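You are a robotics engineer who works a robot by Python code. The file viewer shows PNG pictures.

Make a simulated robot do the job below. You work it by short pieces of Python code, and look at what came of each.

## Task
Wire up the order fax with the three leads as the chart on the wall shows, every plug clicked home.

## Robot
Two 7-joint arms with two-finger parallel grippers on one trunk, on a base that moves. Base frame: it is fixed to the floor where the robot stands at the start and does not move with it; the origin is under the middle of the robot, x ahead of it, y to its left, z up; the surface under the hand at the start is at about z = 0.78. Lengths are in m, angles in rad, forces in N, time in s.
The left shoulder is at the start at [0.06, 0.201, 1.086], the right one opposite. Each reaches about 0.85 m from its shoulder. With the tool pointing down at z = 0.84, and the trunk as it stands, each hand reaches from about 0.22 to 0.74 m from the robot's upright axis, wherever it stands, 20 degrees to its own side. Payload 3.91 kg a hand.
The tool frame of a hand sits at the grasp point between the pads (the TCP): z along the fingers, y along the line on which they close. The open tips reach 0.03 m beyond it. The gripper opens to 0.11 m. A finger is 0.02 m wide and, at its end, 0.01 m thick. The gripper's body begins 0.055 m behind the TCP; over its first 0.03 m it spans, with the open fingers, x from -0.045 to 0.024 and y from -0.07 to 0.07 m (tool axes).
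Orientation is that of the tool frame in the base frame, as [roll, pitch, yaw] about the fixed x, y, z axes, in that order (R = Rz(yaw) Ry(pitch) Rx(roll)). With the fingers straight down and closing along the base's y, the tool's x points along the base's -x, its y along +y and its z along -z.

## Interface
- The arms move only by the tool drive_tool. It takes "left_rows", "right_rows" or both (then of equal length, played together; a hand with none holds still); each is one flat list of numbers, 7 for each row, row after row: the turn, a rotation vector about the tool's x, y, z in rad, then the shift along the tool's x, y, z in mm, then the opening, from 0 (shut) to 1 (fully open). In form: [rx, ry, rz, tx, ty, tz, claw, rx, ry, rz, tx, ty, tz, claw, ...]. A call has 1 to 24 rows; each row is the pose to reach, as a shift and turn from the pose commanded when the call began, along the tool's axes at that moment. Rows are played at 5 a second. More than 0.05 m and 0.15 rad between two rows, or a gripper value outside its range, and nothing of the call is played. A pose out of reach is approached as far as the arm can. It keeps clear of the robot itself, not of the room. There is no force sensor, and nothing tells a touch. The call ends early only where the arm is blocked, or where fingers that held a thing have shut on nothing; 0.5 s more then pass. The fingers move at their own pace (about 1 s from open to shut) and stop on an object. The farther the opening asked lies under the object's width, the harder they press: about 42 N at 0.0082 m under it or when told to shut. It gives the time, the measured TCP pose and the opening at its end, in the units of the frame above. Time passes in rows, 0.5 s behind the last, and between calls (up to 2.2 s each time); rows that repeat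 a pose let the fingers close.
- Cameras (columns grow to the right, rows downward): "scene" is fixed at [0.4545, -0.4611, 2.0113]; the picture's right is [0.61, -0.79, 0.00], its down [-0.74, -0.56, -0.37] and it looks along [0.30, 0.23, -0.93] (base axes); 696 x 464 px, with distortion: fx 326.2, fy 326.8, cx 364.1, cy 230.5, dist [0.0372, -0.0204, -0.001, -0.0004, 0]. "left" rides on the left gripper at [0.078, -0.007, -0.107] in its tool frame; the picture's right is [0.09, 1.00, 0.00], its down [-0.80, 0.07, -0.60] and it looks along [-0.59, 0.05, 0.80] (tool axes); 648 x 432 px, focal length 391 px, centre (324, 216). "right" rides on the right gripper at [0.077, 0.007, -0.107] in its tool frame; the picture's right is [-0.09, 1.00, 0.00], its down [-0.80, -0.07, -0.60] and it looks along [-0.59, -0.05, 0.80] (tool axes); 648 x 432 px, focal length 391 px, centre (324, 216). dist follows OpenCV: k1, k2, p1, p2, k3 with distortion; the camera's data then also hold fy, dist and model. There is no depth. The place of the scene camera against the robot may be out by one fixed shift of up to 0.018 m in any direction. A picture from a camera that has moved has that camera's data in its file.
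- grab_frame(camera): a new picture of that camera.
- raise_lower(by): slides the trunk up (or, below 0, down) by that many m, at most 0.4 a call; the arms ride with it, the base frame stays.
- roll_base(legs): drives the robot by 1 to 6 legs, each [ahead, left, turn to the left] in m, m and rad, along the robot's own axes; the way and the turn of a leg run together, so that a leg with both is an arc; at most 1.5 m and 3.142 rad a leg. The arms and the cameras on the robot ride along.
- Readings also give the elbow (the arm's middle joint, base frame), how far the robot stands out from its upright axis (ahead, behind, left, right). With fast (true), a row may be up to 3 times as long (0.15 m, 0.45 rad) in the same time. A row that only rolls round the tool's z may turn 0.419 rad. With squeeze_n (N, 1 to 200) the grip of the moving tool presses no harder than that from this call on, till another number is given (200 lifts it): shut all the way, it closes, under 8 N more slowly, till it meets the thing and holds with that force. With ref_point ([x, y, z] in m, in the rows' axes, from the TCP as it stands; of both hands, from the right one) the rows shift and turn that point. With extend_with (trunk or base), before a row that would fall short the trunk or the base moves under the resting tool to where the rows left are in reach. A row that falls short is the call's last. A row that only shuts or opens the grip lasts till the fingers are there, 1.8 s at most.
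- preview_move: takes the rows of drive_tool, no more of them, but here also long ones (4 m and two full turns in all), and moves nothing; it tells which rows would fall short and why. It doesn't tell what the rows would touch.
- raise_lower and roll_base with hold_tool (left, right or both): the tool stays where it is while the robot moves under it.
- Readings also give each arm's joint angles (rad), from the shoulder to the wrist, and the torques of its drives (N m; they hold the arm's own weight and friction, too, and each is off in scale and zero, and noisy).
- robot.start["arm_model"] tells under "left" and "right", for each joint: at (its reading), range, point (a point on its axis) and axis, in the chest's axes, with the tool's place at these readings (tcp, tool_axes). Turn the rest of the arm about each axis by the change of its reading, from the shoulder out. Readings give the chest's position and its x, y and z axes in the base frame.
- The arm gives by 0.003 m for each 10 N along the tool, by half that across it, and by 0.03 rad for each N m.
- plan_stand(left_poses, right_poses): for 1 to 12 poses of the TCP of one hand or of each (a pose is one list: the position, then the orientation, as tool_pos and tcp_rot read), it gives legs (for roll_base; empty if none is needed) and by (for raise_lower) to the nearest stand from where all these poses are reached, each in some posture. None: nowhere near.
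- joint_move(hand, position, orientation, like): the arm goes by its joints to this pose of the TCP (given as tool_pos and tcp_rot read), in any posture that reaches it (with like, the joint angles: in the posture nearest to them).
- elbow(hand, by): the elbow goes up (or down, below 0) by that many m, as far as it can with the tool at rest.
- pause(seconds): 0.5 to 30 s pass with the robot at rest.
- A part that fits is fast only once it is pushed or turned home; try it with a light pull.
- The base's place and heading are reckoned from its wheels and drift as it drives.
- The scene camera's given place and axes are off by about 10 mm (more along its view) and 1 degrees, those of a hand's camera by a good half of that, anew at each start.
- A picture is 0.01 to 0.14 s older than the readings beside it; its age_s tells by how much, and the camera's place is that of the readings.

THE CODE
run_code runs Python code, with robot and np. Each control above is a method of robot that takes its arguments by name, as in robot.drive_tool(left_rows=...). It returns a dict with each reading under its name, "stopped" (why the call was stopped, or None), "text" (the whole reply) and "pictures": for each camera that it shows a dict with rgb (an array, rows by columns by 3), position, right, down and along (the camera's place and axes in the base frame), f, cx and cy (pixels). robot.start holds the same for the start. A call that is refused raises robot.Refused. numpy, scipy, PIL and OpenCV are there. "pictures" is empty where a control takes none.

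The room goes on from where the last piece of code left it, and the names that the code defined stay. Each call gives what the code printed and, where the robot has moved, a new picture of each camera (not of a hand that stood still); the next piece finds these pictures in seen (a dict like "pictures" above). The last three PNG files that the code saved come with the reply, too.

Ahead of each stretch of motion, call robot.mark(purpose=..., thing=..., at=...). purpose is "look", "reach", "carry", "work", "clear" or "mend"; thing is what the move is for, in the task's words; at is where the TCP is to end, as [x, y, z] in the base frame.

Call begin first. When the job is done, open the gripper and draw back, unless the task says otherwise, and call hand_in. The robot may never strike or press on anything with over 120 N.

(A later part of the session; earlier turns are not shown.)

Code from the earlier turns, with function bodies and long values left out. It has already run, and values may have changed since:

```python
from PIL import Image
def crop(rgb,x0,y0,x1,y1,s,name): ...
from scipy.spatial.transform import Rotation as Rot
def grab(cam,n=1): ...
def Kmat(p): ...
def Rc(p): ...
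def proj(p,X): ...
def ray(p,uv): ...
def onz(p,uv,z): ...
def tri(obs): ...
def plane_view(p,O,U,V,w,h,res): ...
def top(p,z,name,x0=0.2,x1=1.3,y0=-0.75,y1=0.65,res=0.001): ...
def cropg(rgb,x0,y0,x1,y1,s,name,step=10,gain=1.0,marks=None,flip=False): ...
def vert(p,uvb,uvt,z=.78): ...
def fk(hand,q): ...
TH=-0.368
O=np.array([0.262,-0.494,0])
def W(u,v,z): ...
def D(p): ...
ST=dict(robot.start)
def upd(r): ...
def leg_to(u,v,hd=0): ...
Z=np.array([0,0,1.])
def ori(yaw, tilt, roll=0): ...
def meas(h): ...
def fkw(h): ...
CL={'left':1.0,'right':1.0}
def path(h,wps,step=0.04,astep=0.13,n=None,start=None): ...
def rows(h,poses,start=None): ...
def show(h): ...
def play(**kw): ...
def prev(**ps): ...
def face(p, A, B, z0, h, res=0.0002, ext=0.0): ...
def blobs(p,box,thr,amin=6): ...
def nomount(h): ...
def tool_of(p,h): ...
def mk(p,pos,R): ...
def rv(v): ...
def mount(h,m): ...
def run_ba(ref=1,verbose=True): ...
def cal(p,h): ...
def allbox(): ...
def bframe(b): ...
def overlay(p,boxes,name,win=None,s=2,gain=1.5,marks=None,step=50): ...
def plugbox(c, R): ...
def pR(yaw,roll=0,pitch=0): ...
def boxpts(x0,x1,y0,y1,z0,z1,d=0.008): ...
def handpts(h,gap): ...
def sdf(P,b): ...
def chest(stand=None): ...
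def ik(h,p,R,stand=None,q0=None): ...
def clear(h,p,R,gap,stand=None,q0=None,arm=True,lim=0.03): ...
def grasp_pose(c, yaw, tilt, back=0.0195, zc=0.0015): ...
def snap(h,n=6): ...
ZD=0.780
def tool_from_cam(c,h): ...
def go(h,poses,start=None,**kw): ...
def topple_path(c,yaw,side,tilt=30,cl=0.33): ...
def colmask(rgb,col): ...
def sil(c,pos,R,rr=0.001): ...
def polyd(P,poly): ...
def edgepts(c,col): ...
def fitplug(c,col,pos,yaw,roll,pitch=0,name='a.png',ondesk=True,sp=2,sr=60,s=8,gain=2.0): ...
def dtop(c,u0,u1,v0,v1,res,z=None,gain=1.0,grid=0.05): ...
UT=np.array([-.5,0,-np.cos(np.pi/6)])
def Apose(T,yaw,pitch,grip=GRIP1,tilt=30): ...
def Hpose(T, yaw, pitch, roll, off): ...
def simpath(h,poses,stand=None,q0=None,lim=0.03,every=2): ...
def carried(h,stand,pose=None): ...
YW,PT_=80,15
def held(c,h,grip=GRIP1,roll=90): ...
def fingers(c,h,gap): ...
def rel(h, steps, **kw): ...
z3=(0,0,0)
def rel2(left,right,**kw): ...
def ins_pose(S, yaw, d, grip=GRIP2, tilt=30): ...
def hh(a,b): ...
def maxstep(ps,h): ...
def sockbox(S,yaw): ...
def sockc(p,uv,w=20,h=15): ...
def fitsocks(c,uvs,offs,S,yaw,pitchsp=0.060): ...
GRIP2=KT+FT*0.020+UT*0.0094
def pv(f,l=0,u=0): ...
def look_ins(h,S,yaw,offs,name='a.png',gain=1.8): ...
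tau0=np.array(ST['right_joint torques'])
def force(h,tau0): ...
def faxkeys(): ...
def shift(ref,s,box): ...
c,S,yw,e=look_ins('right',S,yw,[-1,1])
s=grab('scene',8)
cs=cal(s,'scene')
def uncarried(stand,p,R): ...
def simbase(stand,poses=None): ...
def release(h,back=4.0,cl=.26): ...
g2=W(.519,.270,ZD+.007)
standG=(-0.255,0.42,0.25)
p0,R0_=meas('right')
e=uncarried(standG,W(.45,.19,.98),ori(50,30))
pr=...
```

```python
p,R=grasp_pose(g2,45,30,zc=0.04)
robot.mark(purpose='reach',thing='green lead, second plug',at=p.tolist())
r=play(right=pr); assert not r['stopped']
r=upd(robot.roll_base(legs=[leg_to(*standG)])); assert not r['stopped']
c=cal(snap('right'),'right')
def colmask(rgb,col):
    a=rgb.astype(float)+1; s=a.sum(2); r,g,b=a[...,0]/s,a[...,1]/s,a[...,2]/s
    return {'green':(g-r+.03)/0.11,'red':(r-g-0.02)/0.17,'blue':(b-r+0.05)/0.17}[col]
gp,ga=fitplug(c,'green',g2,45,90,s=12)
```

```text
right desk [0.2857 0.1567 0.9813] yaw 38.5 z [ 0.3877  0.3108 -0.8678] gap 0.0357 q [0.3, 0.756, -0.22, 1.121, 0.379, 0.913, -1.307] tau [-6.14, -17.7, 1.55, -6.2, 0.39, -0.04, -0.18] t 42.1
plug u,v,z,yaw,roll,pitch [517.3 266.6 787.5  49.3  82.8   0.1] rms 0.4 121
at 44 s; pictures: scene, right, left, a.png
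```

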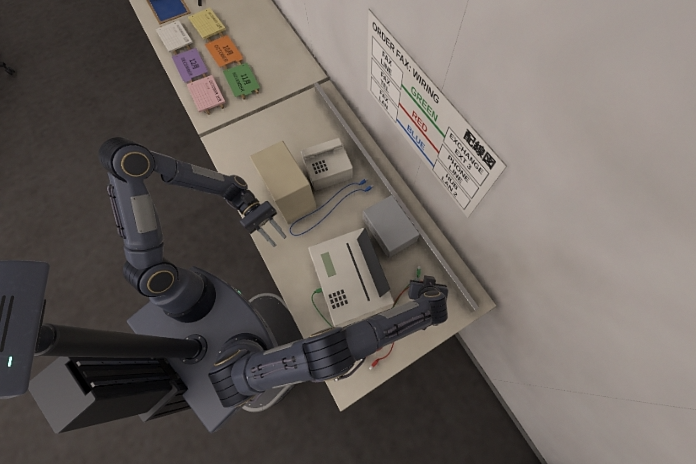

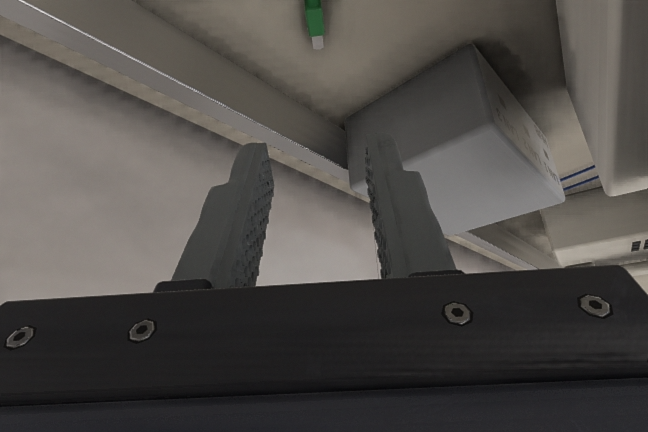

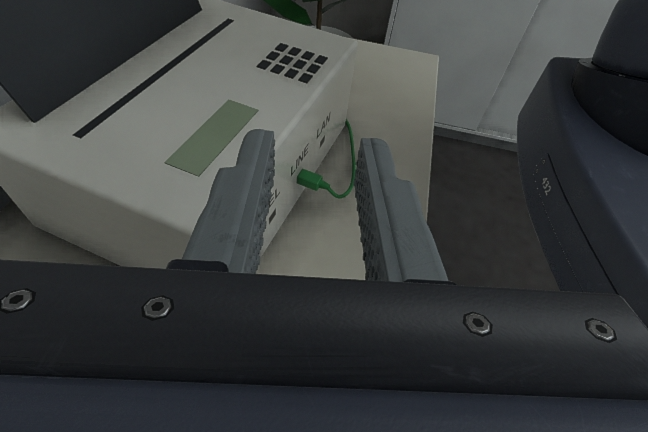

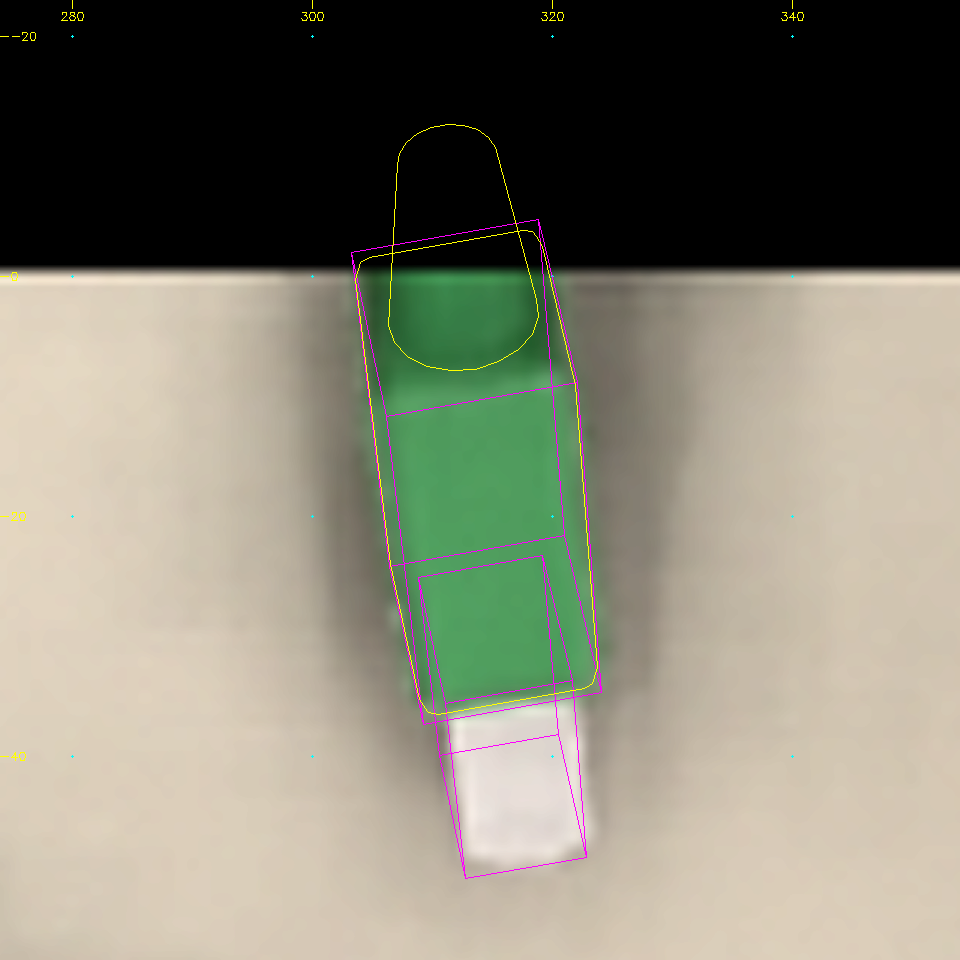

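```python
RH=c
Bh=onz(c,(473.5,41),ZD);Ah=onz(c,(546,137),ZD); print(D(Ah),D(Bh)); Ah=Bh+(Ah-Bh)/np.linalg.norm(Ah-Bh)*0.2
Image.fromarray(np.clip(face(c,Ah,Bh,ZD,.09,ext=.01)*2.0,0,255).astype(np.uint8)).save('b.png')
p,R=grasp_pose(gp,ga[0],30,back=.0205,zc=0.0025); st=tool_from_cam(c,'right')
pr=path('right',[(p-R[:,2]*.02+Z*.015,R,.27)],start=st)+[(p+Z*.01,R,.26),(p,R,.26)]
simpath('right',pr,every=3)
go('right',pr,st)
c=cal(snap('right'),'right'); overlay(c,plugbox(*held(c,'right')),'a.png',(240,90,400,230),6,2.0,step=20);
```

```text
[0.4442 0.5725 0.78  ] [0.4407 0.3737 0.78  ]
2 [0.476 0.22  0.897] {} [ 0.31  0.96 -0.19  1.03  0.41  0.79 -1.32] 0.0
5 [0.5   0.246 0.823] {'finger-desk': 0.012} [ 0.33  1.17 -0.18  0.86  0.43  0.74 -1.31] 0.0
6 [0.5   0.246 0.813] {'finger-desk': 0.002} [ 0.33  1.19 -0.17  0.85  0.43  0.73 -1.32] 0.0
right desk [0.4982 0.247  0.8137] yaw 49.2 z [ 0.3216  0.3742 -0.8698] gap 0.0298 q [0.34, 1.189, -0.155, 0.859, 0.4, 0.728, -1.306] tau [-6.79, -20.95, 1.89, -5.57, 0.41, -0.2, -0.24] t 45.5
at 45 s; pictures: scene, right, b.png, a.png
```

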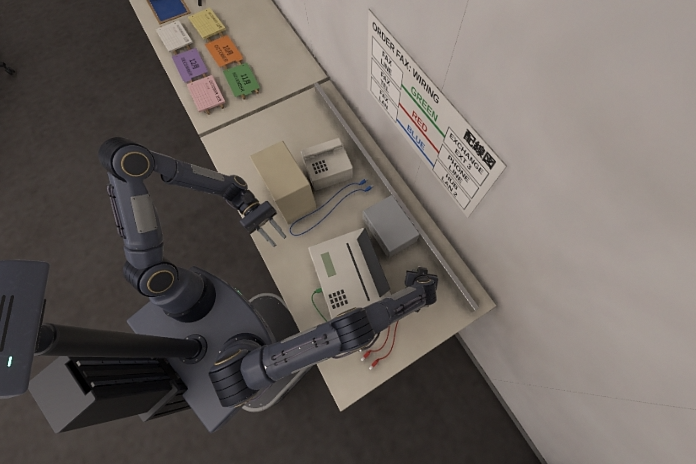

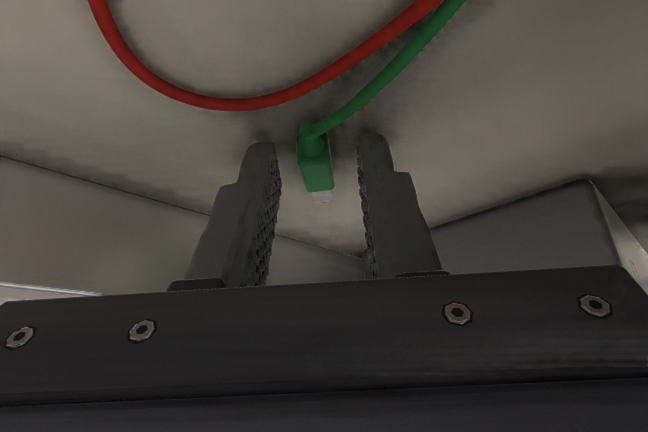

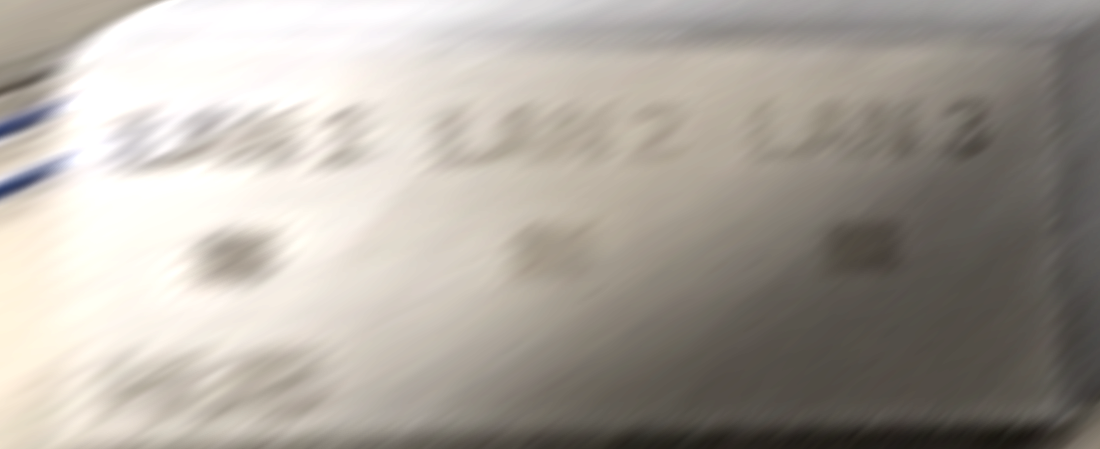

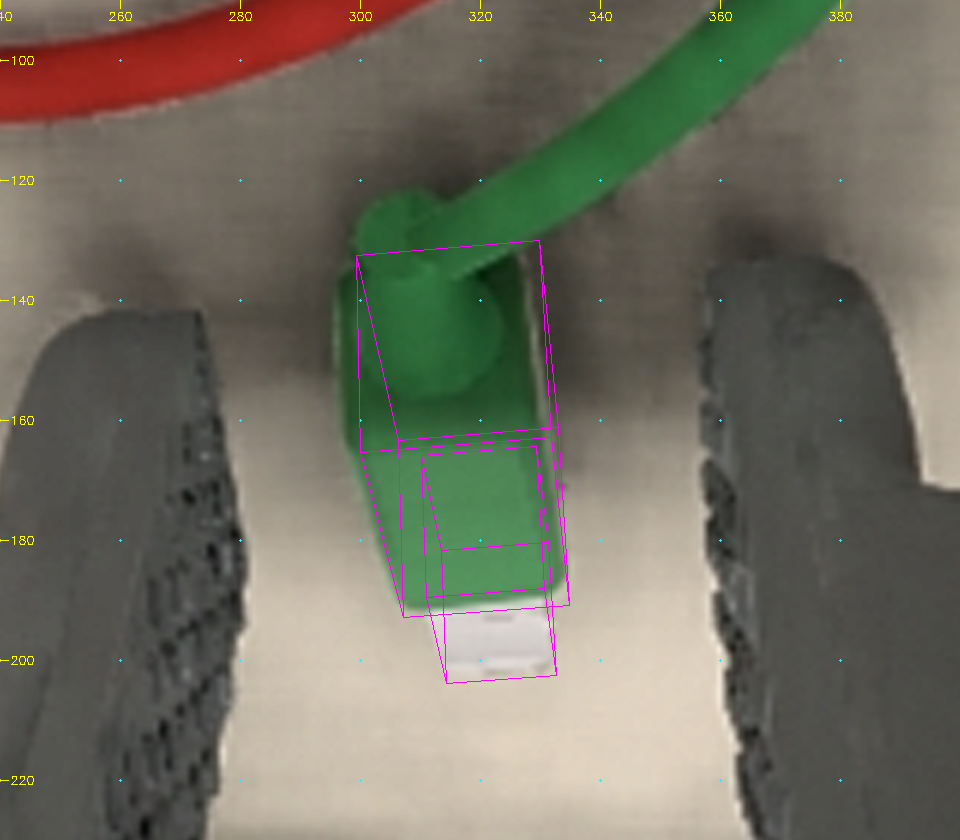

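```python
rel('right',[(z3,z3,0)]); assert .009<ST['right_finger_gap']<.0125
robot.mark(purpose='carry',thing='green lead, second plug',at=W(.04,.40,.97).tolist())
p,R=meas('right')
pr=path('right',[(p+Z*.04+W(-.01,-.02,0)-O,R,0),(W(.44,.17,.89),ori(52,30),0),(W(.35,.14,.94),ori(62,35),0),(W(.25,.16,.97),ori(75,40),0)])
simpath('right',pr,every=3)
go('right',pr)
def scene(name='a.png',win=(230,110,470,400),s=4):
    p=grab('scene',4); cropg(p['rgb'],*win,s,name,gain=1.35,step=20); return cal(p,'scene')
cs=scene(win=(290,220,470,400),s=6)
```

```text
right desk [0.4983 0.2472 0.8134] yaw 49.2 z [ 0.3239  0.3814 -0.8658] gap 0.0105 q [0.346, 1.189, -0.148, 0.86, 0.405, 0.726, -1.312] tau [-6.96, -21.26, 1.76, -5.55, 0.37, -0.07, -0.21] t 46.4
2 [0.46  0.193 0.875] {} [ 0.41  0.96 -0.13  1.08  0.4   0.77 -1.41] 0.0
5 [0.372 0.147 0.928] {} [ 0.59  0.68 -0.03  1.39  0.43  0.84 -1.72] 0.0
8 [0.278 0.154 0.962] {} [ 0.73  0.47  0.05  1.66  0.47  0.94 -2.01] 0.0
9 [0.25 0.16 0.97] {} [ 0.76  0.41  0.07  1.73  0.48  0.98 -2.09] 0.0
right desk [0.2509 0.1601 0.97  ] yaw 75.0 z [ 0.1685  0.6162 -0.7693] gap 0.0105 q [0.766, 0.412, 0.073, 1.733, 0.471, 0.97, -2.086] tau [-3.82, -14.01, 2.38, -4.39, 0.43, 0.51, -0.19] t 48.9
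at 49 s; pictures: scene, right, a.png
```

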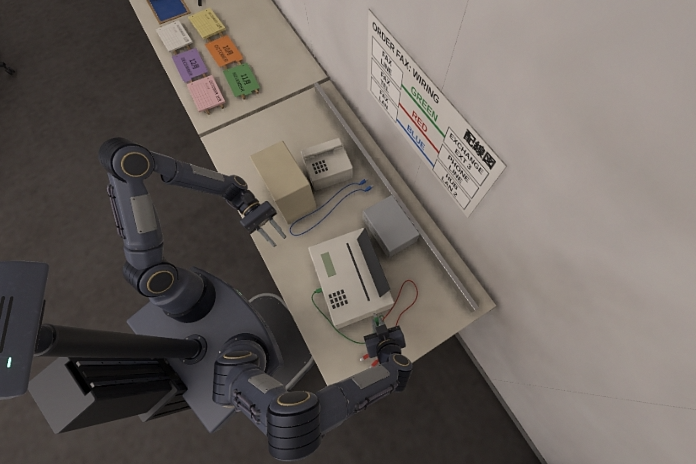

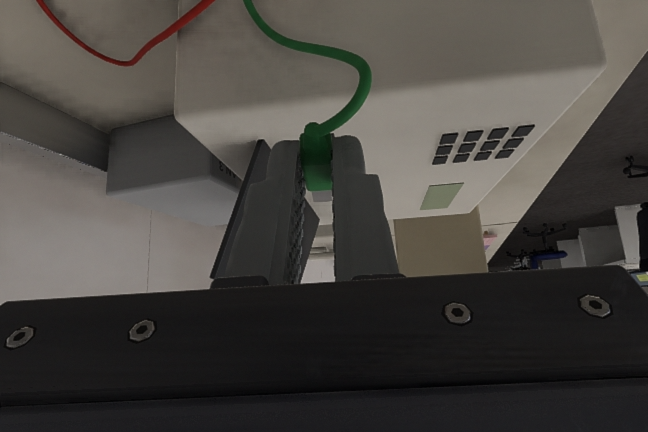

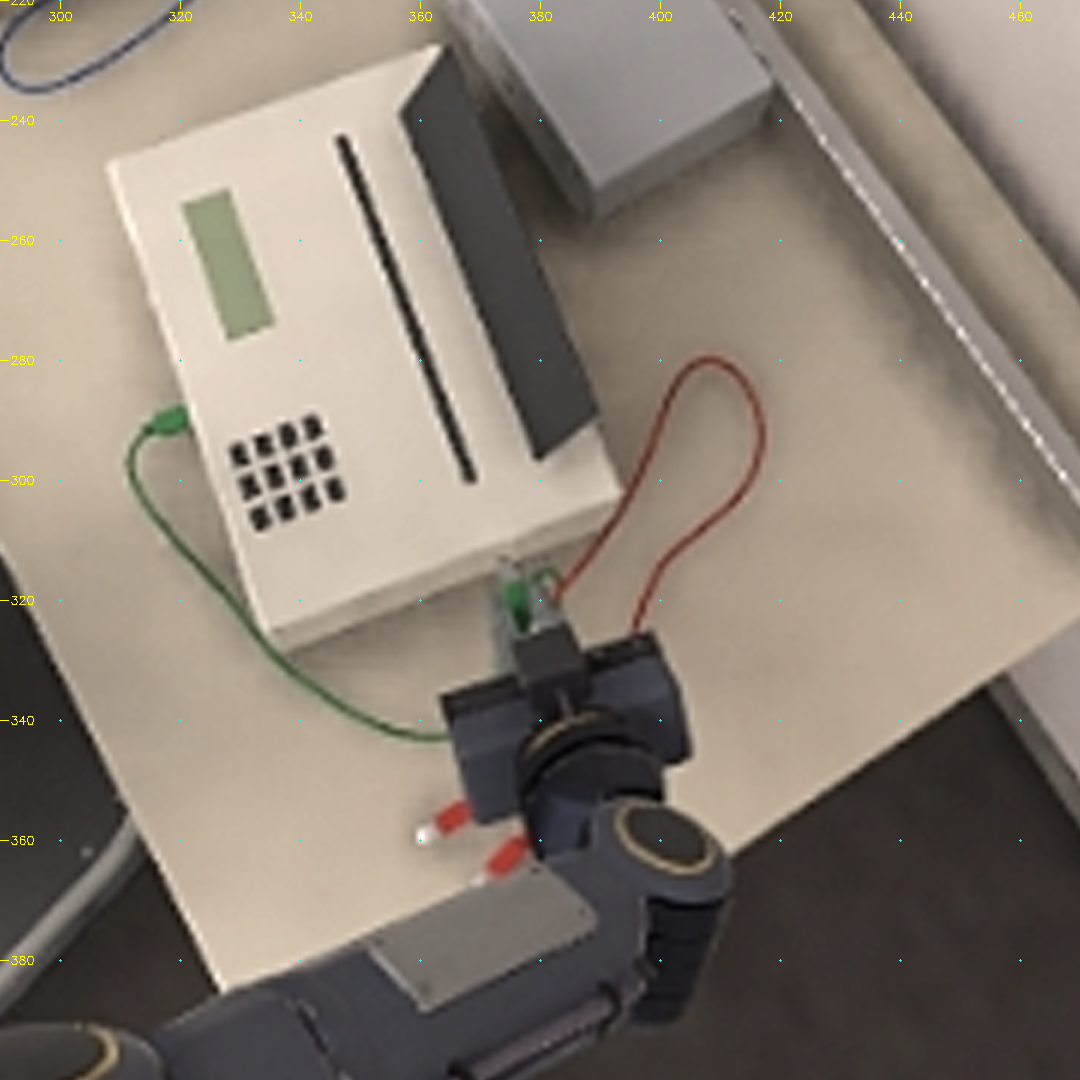

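```python
standF=(-0.36,0.52,0.05)
r=upd(robot.roll_base(legs=[leg_to(*standF)])); assert not r['stopped']
cs=scene('b.png',win=(290,220,470,400),s=6)
T=W(0.035,0.42,0.97)
Hp=Hpose(T,YW,PT_,0,.035)
pl=path('left',[(*Hp,.24)],n=9); pr=path('right',[(W(.03,.27,.99),ori(73,43),0),(*Apose(T,YW,PT_),0)],n=9)
simpath('left',pl,every=5); simpath('right',pr,every=3); print(maxstep(pl,'left'),maxstep(pr,'right'))
r=play(left=pl,right=pr)
def look_meet(A='right',H='left',grip=None,name='a.png'):
    ch=cal(snap(H),H); ca=cal(snap(A),A); th,Rh=tool_from_cam(ch,H)
    want=plugbox(th+Rh@[0,0,.0647],Rh@np.array([[0,1,0],[0,0,-1],[-1,0,0.]]))
    Image.fromarray(np.hstack([overlay(ch,want,None,(280,60,360,170),8,2.2,step=10),overlay(ca,plugbox(*held(ca,A)),None,(280,110,360,220),8,2.0,step=10)])).save(name); return ch,ca
ch,ca=look_meet(); cs=scene('c.png',win=(270,220,450,400),s=6)
```

```text
4 [0.039 0.539 1.001] {} [0.06 0.75 0.07 1.93 1.1  1.07 0.59] 0.0
8 [0.046 0.482 0.987] {} [-0.05  0.88  0.12  1.83  1.12  1.01  0.62] 0.0
2 [0.051 0.232 0.982] {} [ 0.73  0.31  0.12  1.92  0.49  0.94 -2.13] 0.0
5 [0.03  0.314 0.989] {} [ 0.63  0.27  0.2   2.09  0.53  0.84 -2.12] 0.0
8 [0.029 0.388 0.988] {} [ 0.5   0.32  0.28  2.15  0.57  0.7  -2.05] 0.0
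(np.float64(0.01745222600568253), 0.02190423144906691) (np.float64(0.02897246970212039), 0.043550399171794034)
left desk [0.0459 0.482  0.9859] yaw 79.9 z [-0.1692 -0.9515 -0.2569] gap 0.0279 q [-0.038, 0.883, 0.127, 1.834, 1.112, 1.007, 0.618] tau [-4.81, -12.45, 3.72, -2.66, 0.5, 0.9, 0.04] t 54.7
right desk [0.0273 0.3855 0.9876] yaw 79.7 z [ 0.1281  0.6951 -0.7074] gap 0.0105 q [0.515, 0.318, 0.295, 2.161, 0.576, 0.693, -2.065] tau [-3.19, -10.24, 2.92, -3.45, 0.45, 0.46, -0.21] t 54.7
at 55 s; pictures: scene, right, left, b.png, a.png, c.png
```

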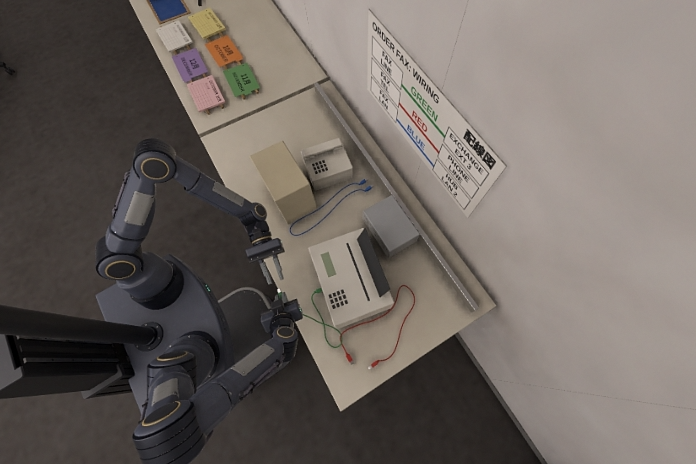

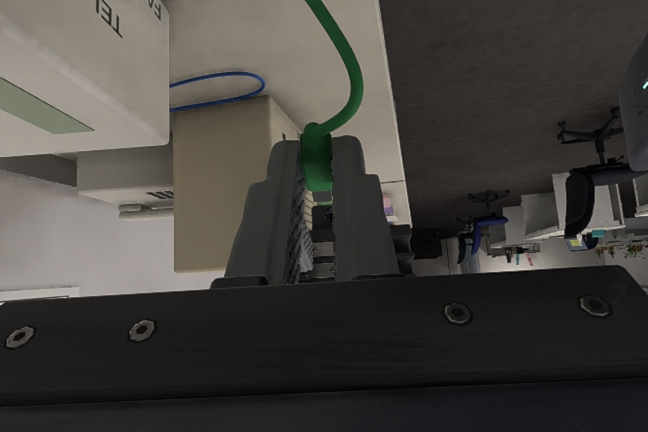

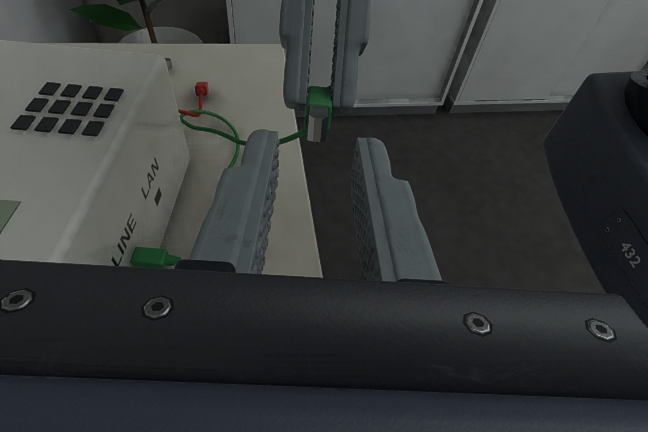

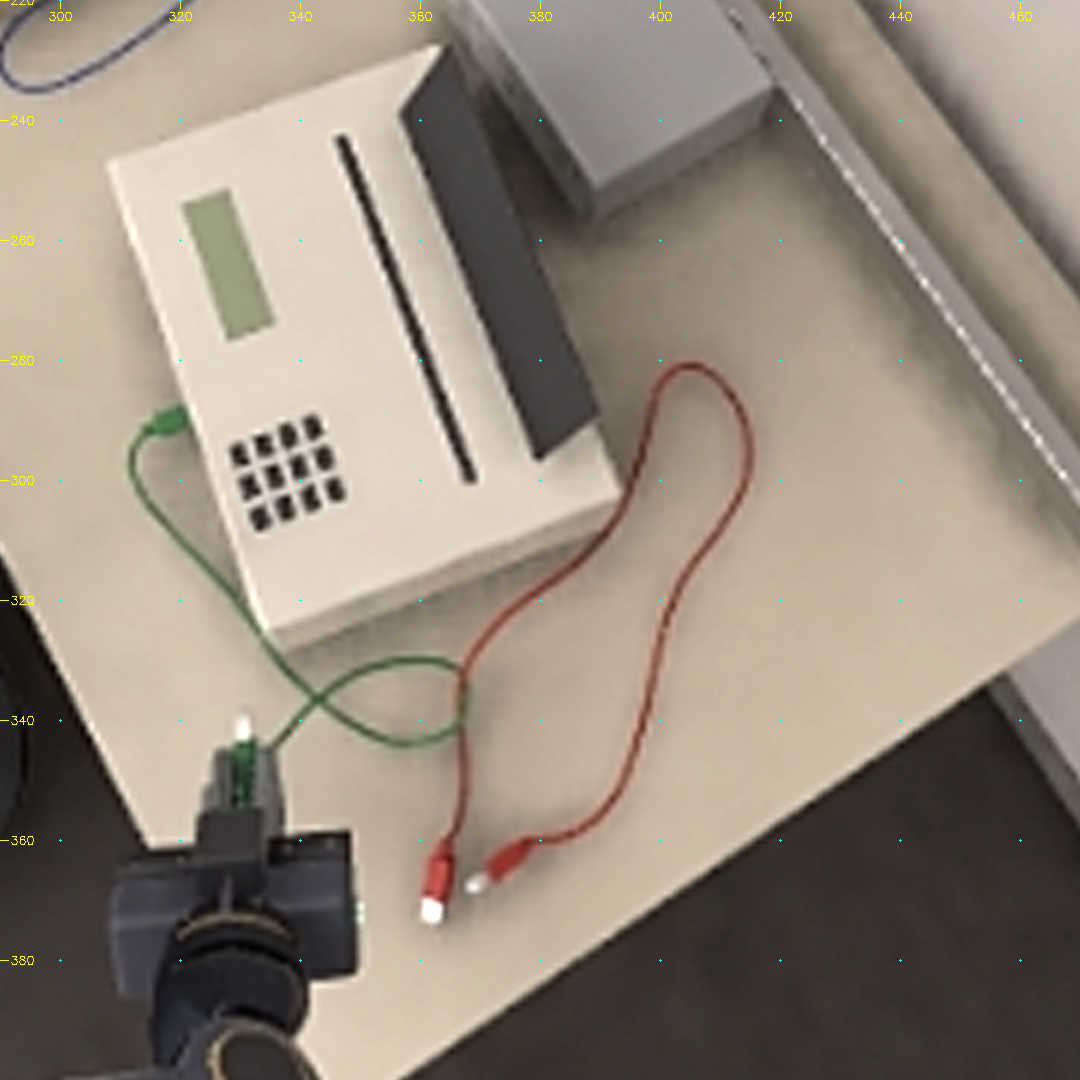

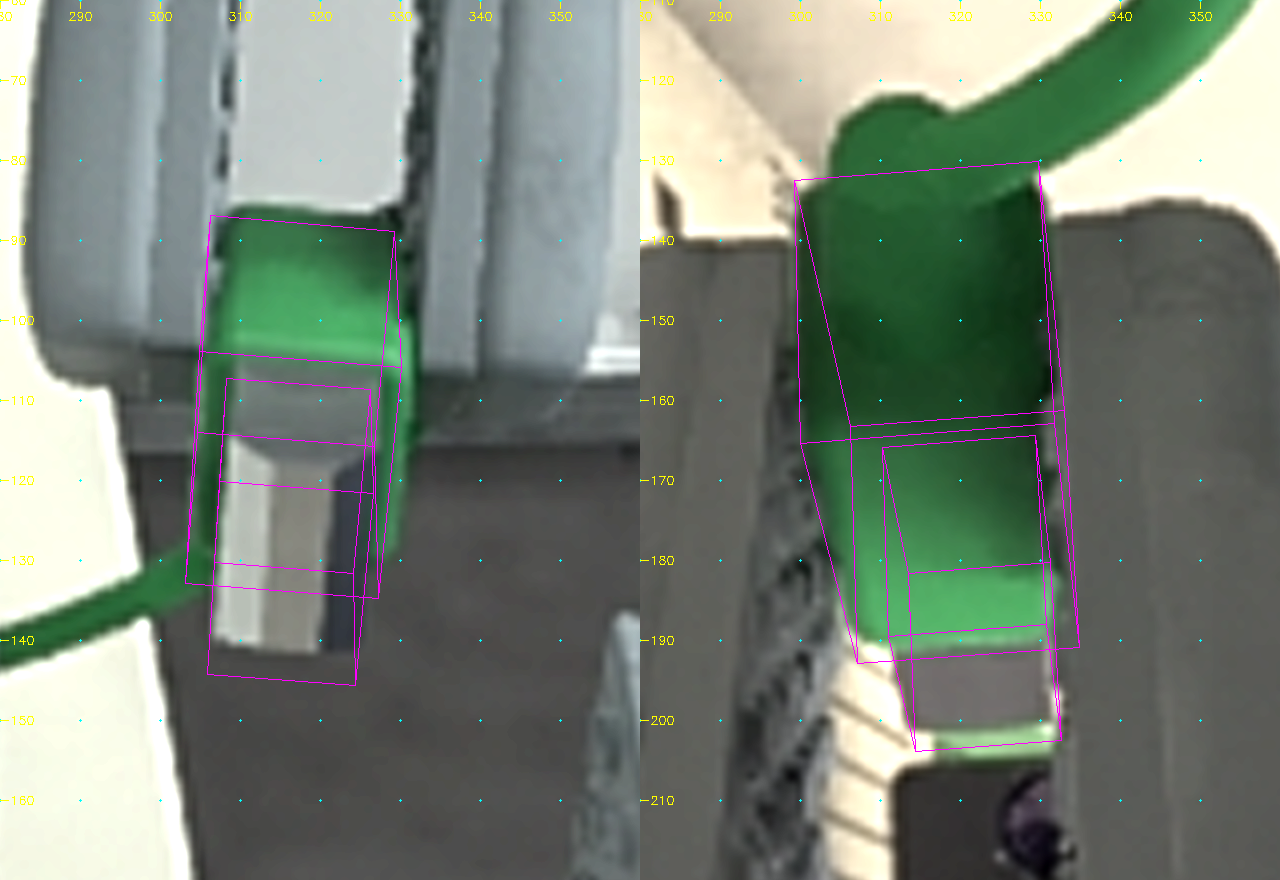

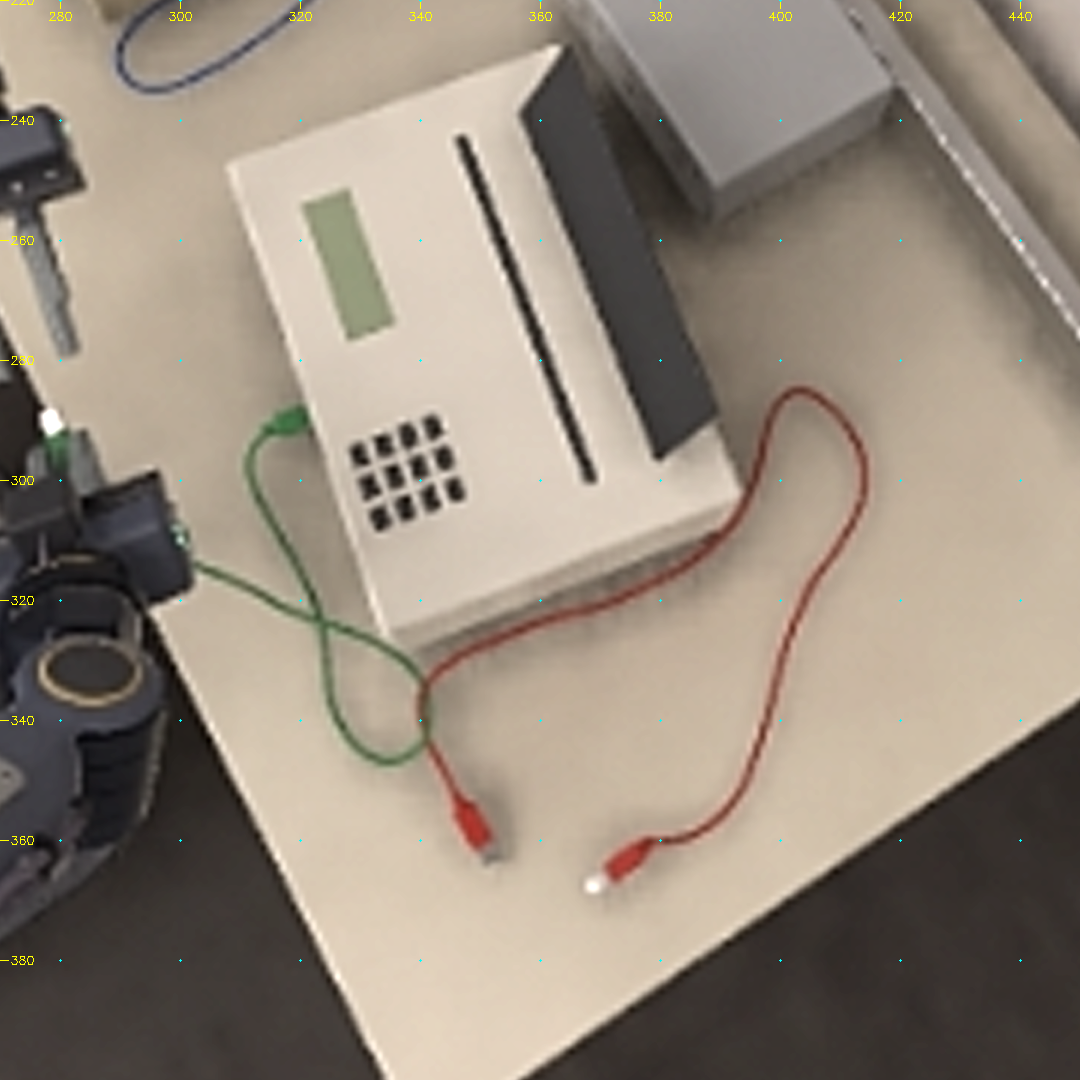

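```python
def turn_plug(A,H,off,sgn,thing):
    x,y,z=off
    robot.mark(purpose='work',thing=thing+': quarter turn between the hands',at=ST[A+'_tool_pos'])
    rel(H,[(z3,(x*.6,y*.6,z*.5),.21),(z3,(x,y,z-4.5),.18),(z3,(x,y,z),.16),(z3,(x,y,z),0)])
    assert .0055<ST[H+'_finger_gap']<.0085
    fr=[0,.15,.38,.62,.85,1]
    rel2(**{H:[((0,0,sgn*np.pi/2*a),z3,0) for a in fr],A:[(z3,-UT*5*a,.26) for a in fr]})
def look_turned(A,H,name='a.png'):
    ch=cal(snap(H,4),H); ca=cal(snap(A,4),A); pb=plugbox(*held(ca,A,GRIP2,0))
    Image.fromarray(np.hstack([overlay(ch,pb,None,(260,80,380,210),6,2.2,step=20),overlay(ca,pb,None,(260,110,380,240),6,2.2,step=20)])).save(name); return ch,ca
turn_plug('right','left',(1.2,.5,32),+1,'green lead, second plug'); look_turned('right','left');
```

```text
left desk [0.0407 0.4522 0.9798] yaw 79.7 z [-0.1726 -0.9507 -0.2578] gap 0.0069 q [-0.079, 0.929, 0.164, 1.833, 1.166, 0.937, 0.59] tau [-5.11, -12.98, 3.78, -2.94, 0.42, 1.04, 0.11] t 56.2
left desk [0.0407 0.4522 0.9795] yaw -9.5 z [-0.1674 -0.9515 -0.2582] gap 0.0069 q [0.099, 0.969, 0.398, 1.833, 0.988, 0.792, -0.876] tau [-4.55, -12.41, 4.7, -1.98, 0.39, 0.8, 0.04] t 58.4
right desk [0.0294 0.3893 0.9843] yaw 79.5 z [ 0.1288  0.6957 -0.7067] gap 0.0288 q [0.513, 0.335, 0.297, 2.161, 0.579, 0.679, -2.072] tau [-3.17, -10.6, 2.9, -3.39, 0.43, 0.46, -0.22] t 58.4
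at 59 s; pictures: scene, right, left, a.png
```

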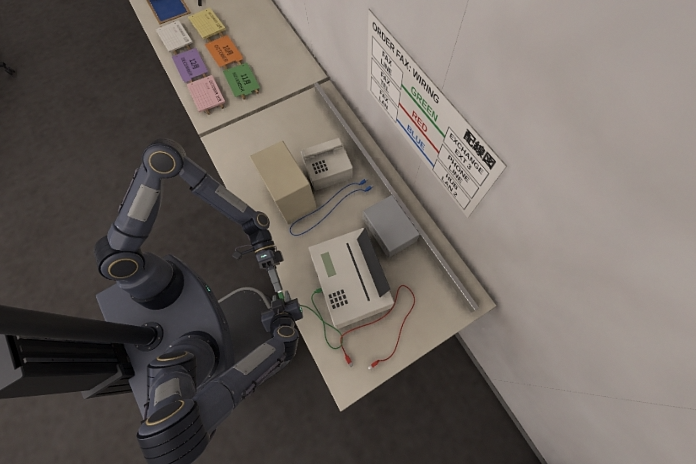

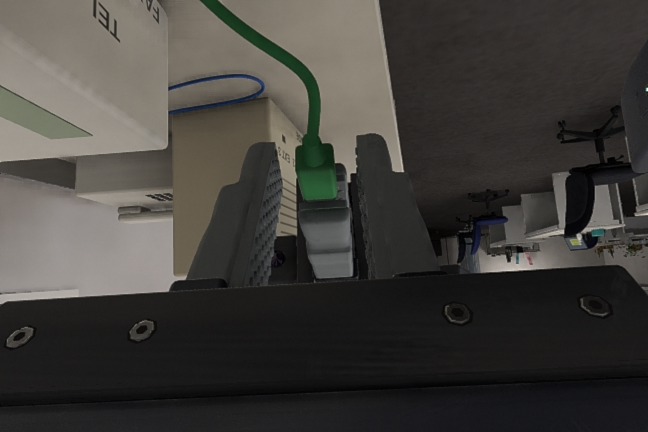

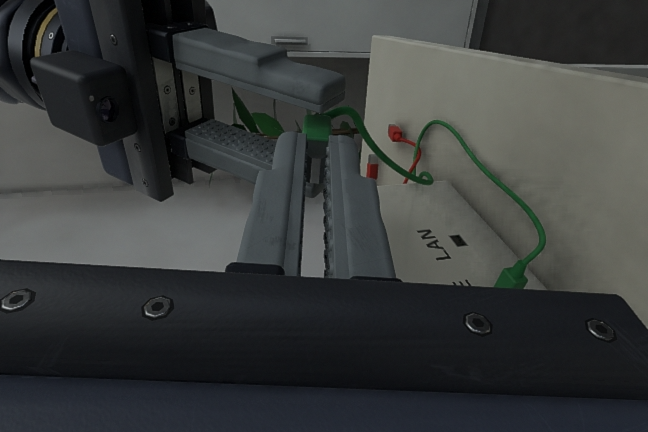

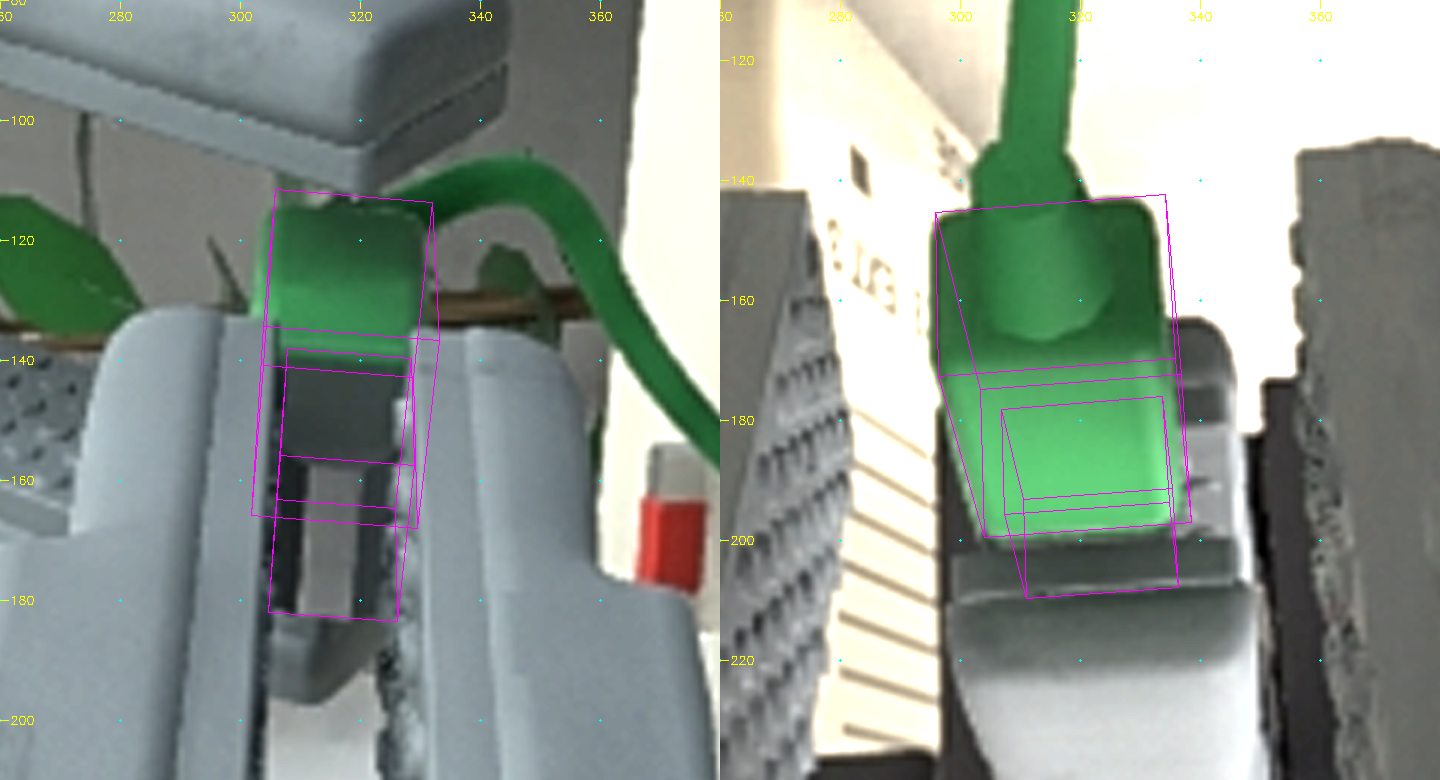

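```python
def regrip(A,H):
    rel(A,[(z3,z3,0)]); assert .0115<ST[A+'_finger_gap']<.015
    rel(H,[(z3,z3,.2)])
regrip('right','left')
S_EXT3=W(.164,.754,.8205); pA=ins_pose(S_EXT3,0,.02); n=16
pl=path('left',[(*Hpose(T,YW,PT_,-90,.05),.22),(W(.04,.72,1.08),Hpose(T,88,20,-40,0)[1],.24),(W(.04,.92,1.10),Hpose(T,95,25,0,0)[1],.24)],n=n,step=.04,astep=.14)
s=meas('right'); pr=[(*s,0)]*2+path('right',[(W(.05,.60,.90),ori(35,37),0),(W(.075,.73,.855),ori(7,31),0),(*pA,0)],n=n-2)
print(np.round([hh(a,b) for a,b in zip(pl,pr)],3)); simpath('left',pl,every=4); simpath('right',pr,every=3); prev(left=pl,right=pr); print(maxstep(pl,'left'),maxstep(pr,'right'))
```

```text
right desk [0.0298 0.3894 0.9847] yaw 79.5 z [ 0.1288  0.6957 -0.7067] gap 0.0125 q [0.513, 0.333, 0.297, 2.159, 0.579, 0.681, -2.068] tau [-3.16, -10.52, 3.02, -3.08, 0.5, 0.48, -0.23] t 59.3
left desk [0.0401 0.4513 0.9799] yaw -9.6 z [-0.1693 -0.9511 -0.2582] gap 0.0216 q [0.101, 0.969, 0.396, 1.833, 0.986, 0.792, -0.876] tau [-4.5, -12.6, 5.1, -2.14, 0.51, 0.85, 0.01] t 60.1
[0.037 0.064 0.07  0.079 0.089 0.092 0.094 0.1   0.108 0.11  0.108 0.106 0.108 0.111 0.116 0.129]
3 [0.046 0.558 1.015] {} [ 0.23  0.73  0.27  1.89  0.91  1.04 -0.58] 0.0
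7 [0.041 0.68  1.064] {} [ 0.34  0.48  0.09  1.85  0.8   1.33 -0.03] 0.0
11 [0.04  0.81  1.089] {} [ 0.47  0.42 -0.09  1.64  0.71  1.63  0.45] 0.0
15 [0.04 0.92 1.1 ] {} [ 0.57  0.5  -0.21  1.33  0.69  1.86  0.83] 0.0
2 [0.03  0.412 0.973] {} [ 0.46  0.36  0.33  2.21  0.65  0.52 -2.02] 0.0
5 [0.038 0.488 0.943] {} [ 0.39  0.58  0.6   2.31  0.87 -0.1  -1.86] 0.0
8 [0.048 0.578 0.908] {} [ 0.06  0.94  0.68  2.2   0.95 -0.73 -1.48] 0.0
11 [0.063 0.667 0.877] {} [-0.24  1.21  0.67  1.87  1.17 -1.02 -1.31] 0.0
14 [0.085 0.737 0.85 ] {} [-0.42  1.43  0.69  1.45  1.36 -1.16 -1.29] 0.0
15 [0.103 0.754 0.841] {} [-0.45  1.5   0.69  1.29  1.4  -1.19 -1.32] 0.0
every row is in reach
(np.float64(0.03446849687855162), 0.13238990902719072) (np.float64(0.033439404069440355), 0.11594725618083265)
at 60 s; pictures: scene, right, left
```

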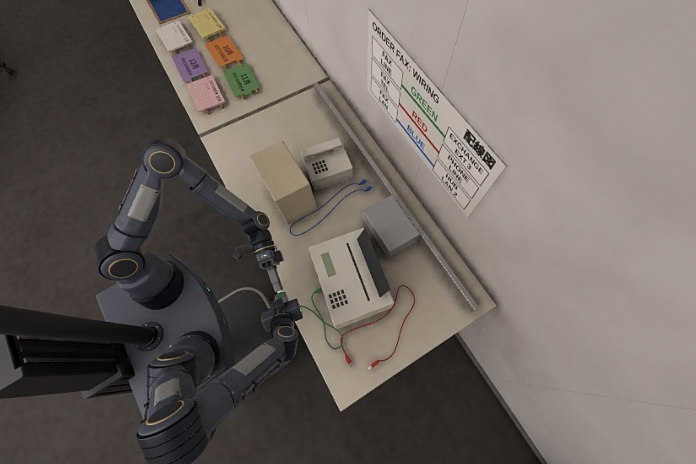

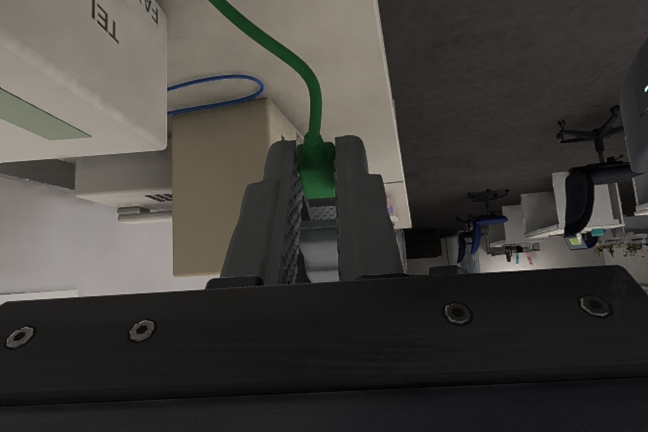

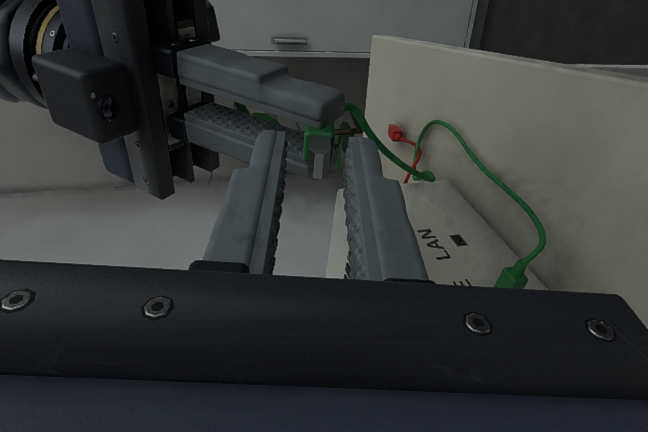

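```python
robot.mark(purpose='carry',thing='green lead to EXCHANGE EXT 3',at=pA[0].tolist())
r=play(left=pl[:11],right=pr[:11]); cs=scene('c.png',win=(260,220,440,400),s=6)
```

```text
left desk [0.0384 0.7782 1.0845] yaw 79.2 z [ 0.0042 -0.9342 -0.3566] gap 0.0246 q [0.445, 0.41, -0.035, 1.716, 0.724, 1.552, 0.339] tau [-3.77, -11.81, 2.64, -4.07, 0.78, 0.64, 0.01] t 63.4
right desk [0.059  0.6397 0.8865] yaw 27.0 z [ 0.5092  0.2624 -0.8196] gap 0.0125 q [-0.094, 1.176, 0.752, 1.993, 1.079, -1.014, -1.391] tau [-5.01, -14.73, 5.4, -1.85, -0.53, -0.05, -0.17] t 63.4
at 63 s; pictures: scene, right, left, c.png
```

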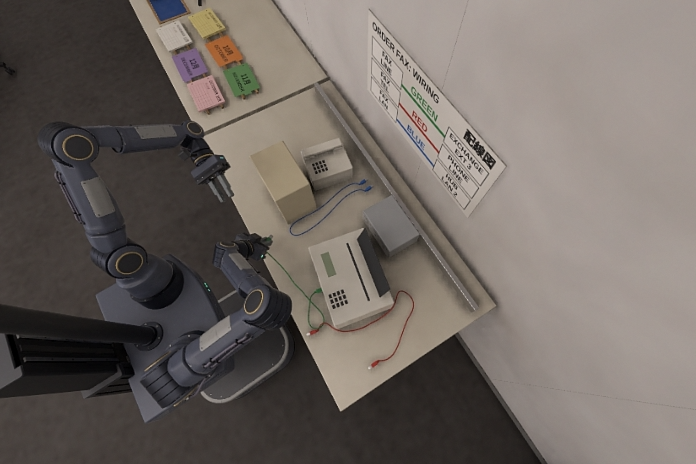

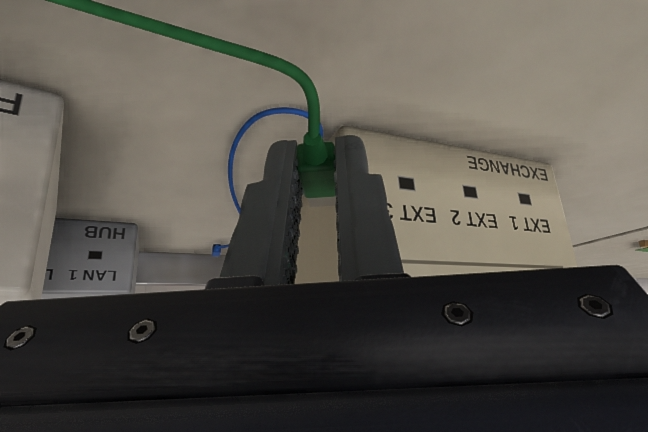

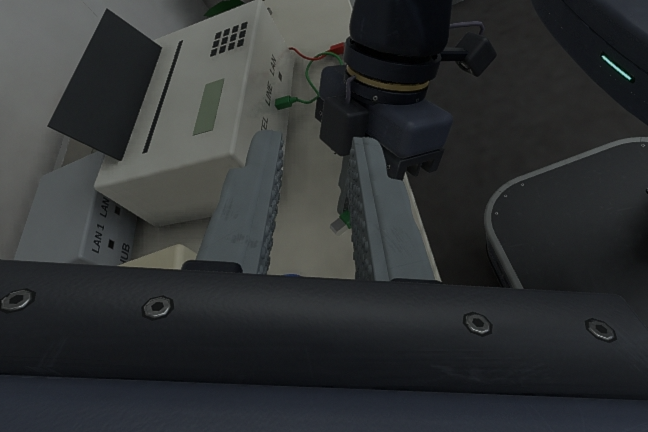

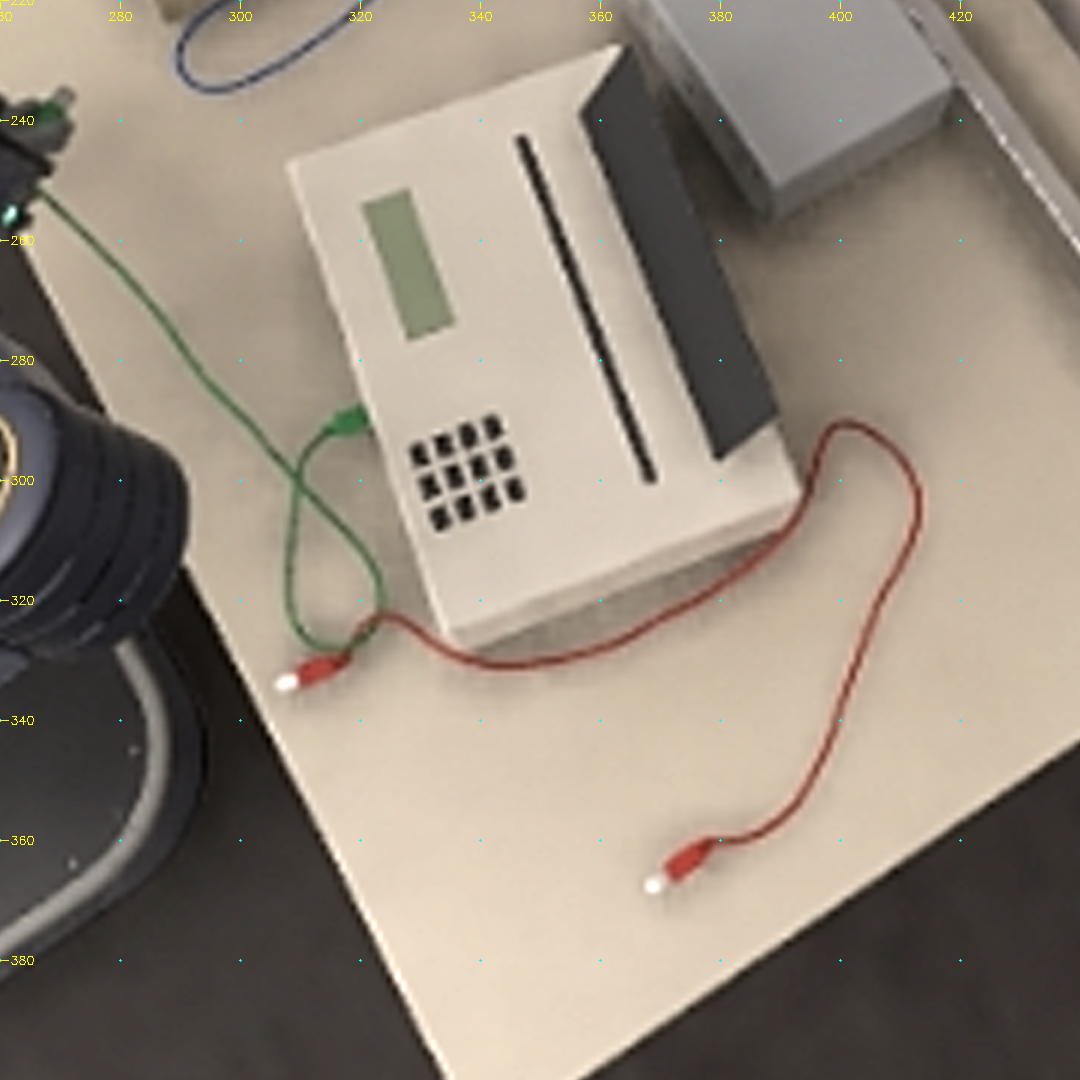

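```python
Rh1=snap('right',4)
r=play(left=pl[11:],right=pr[11:]); cs=scene('c.png',win=(260,220,440,400),s=6)
c,S,yw,e=look_ins('right',S_EXT3,0,[0,1,2])
```

```text
left desk [0.0398 0.9192 1.1013] yaw 95.2 z [ 0.0829 -0.9019 -0.4239] gap 0.0246 q [0.574, 0.485, -0.201, 1.349, 0.681, 1.845, 0.834] tau [-3.96, -13.2, 2.01, -5.23, 0.75, 0.73, 0.08] t 64.9
right desk [0.1007 0.7536 0.8421] yaw -0.2 z [ 0.5021  0.0008 -0.8648] gap 0.0125 q [-0.421, 1.518, 0.744, 1.318, 1.342, -1.232, -1.297] tau [-4.95, -19.01, 5.31, -2.26, -0.53, 0.0, -0.18] t 64.9
[([328.87, 222.06], 272), ([456.51, 213.43], 447), ([583.49, 204.53], 468)]
socket [0.156  0.7538 0.8259] yaw,roll [-3.001  -1.0042] res [ 0.2  0.2 -0.5 -0.7  0.3  0.4 -1.5 -2. ]
socket from nose tip (fwd,left,up) mm [15.16  1.3   4.22] plug rpy [ 0.2 -0.3  0. ]
at 65 s; pictures: scene, right, left, c.png, a.png
```

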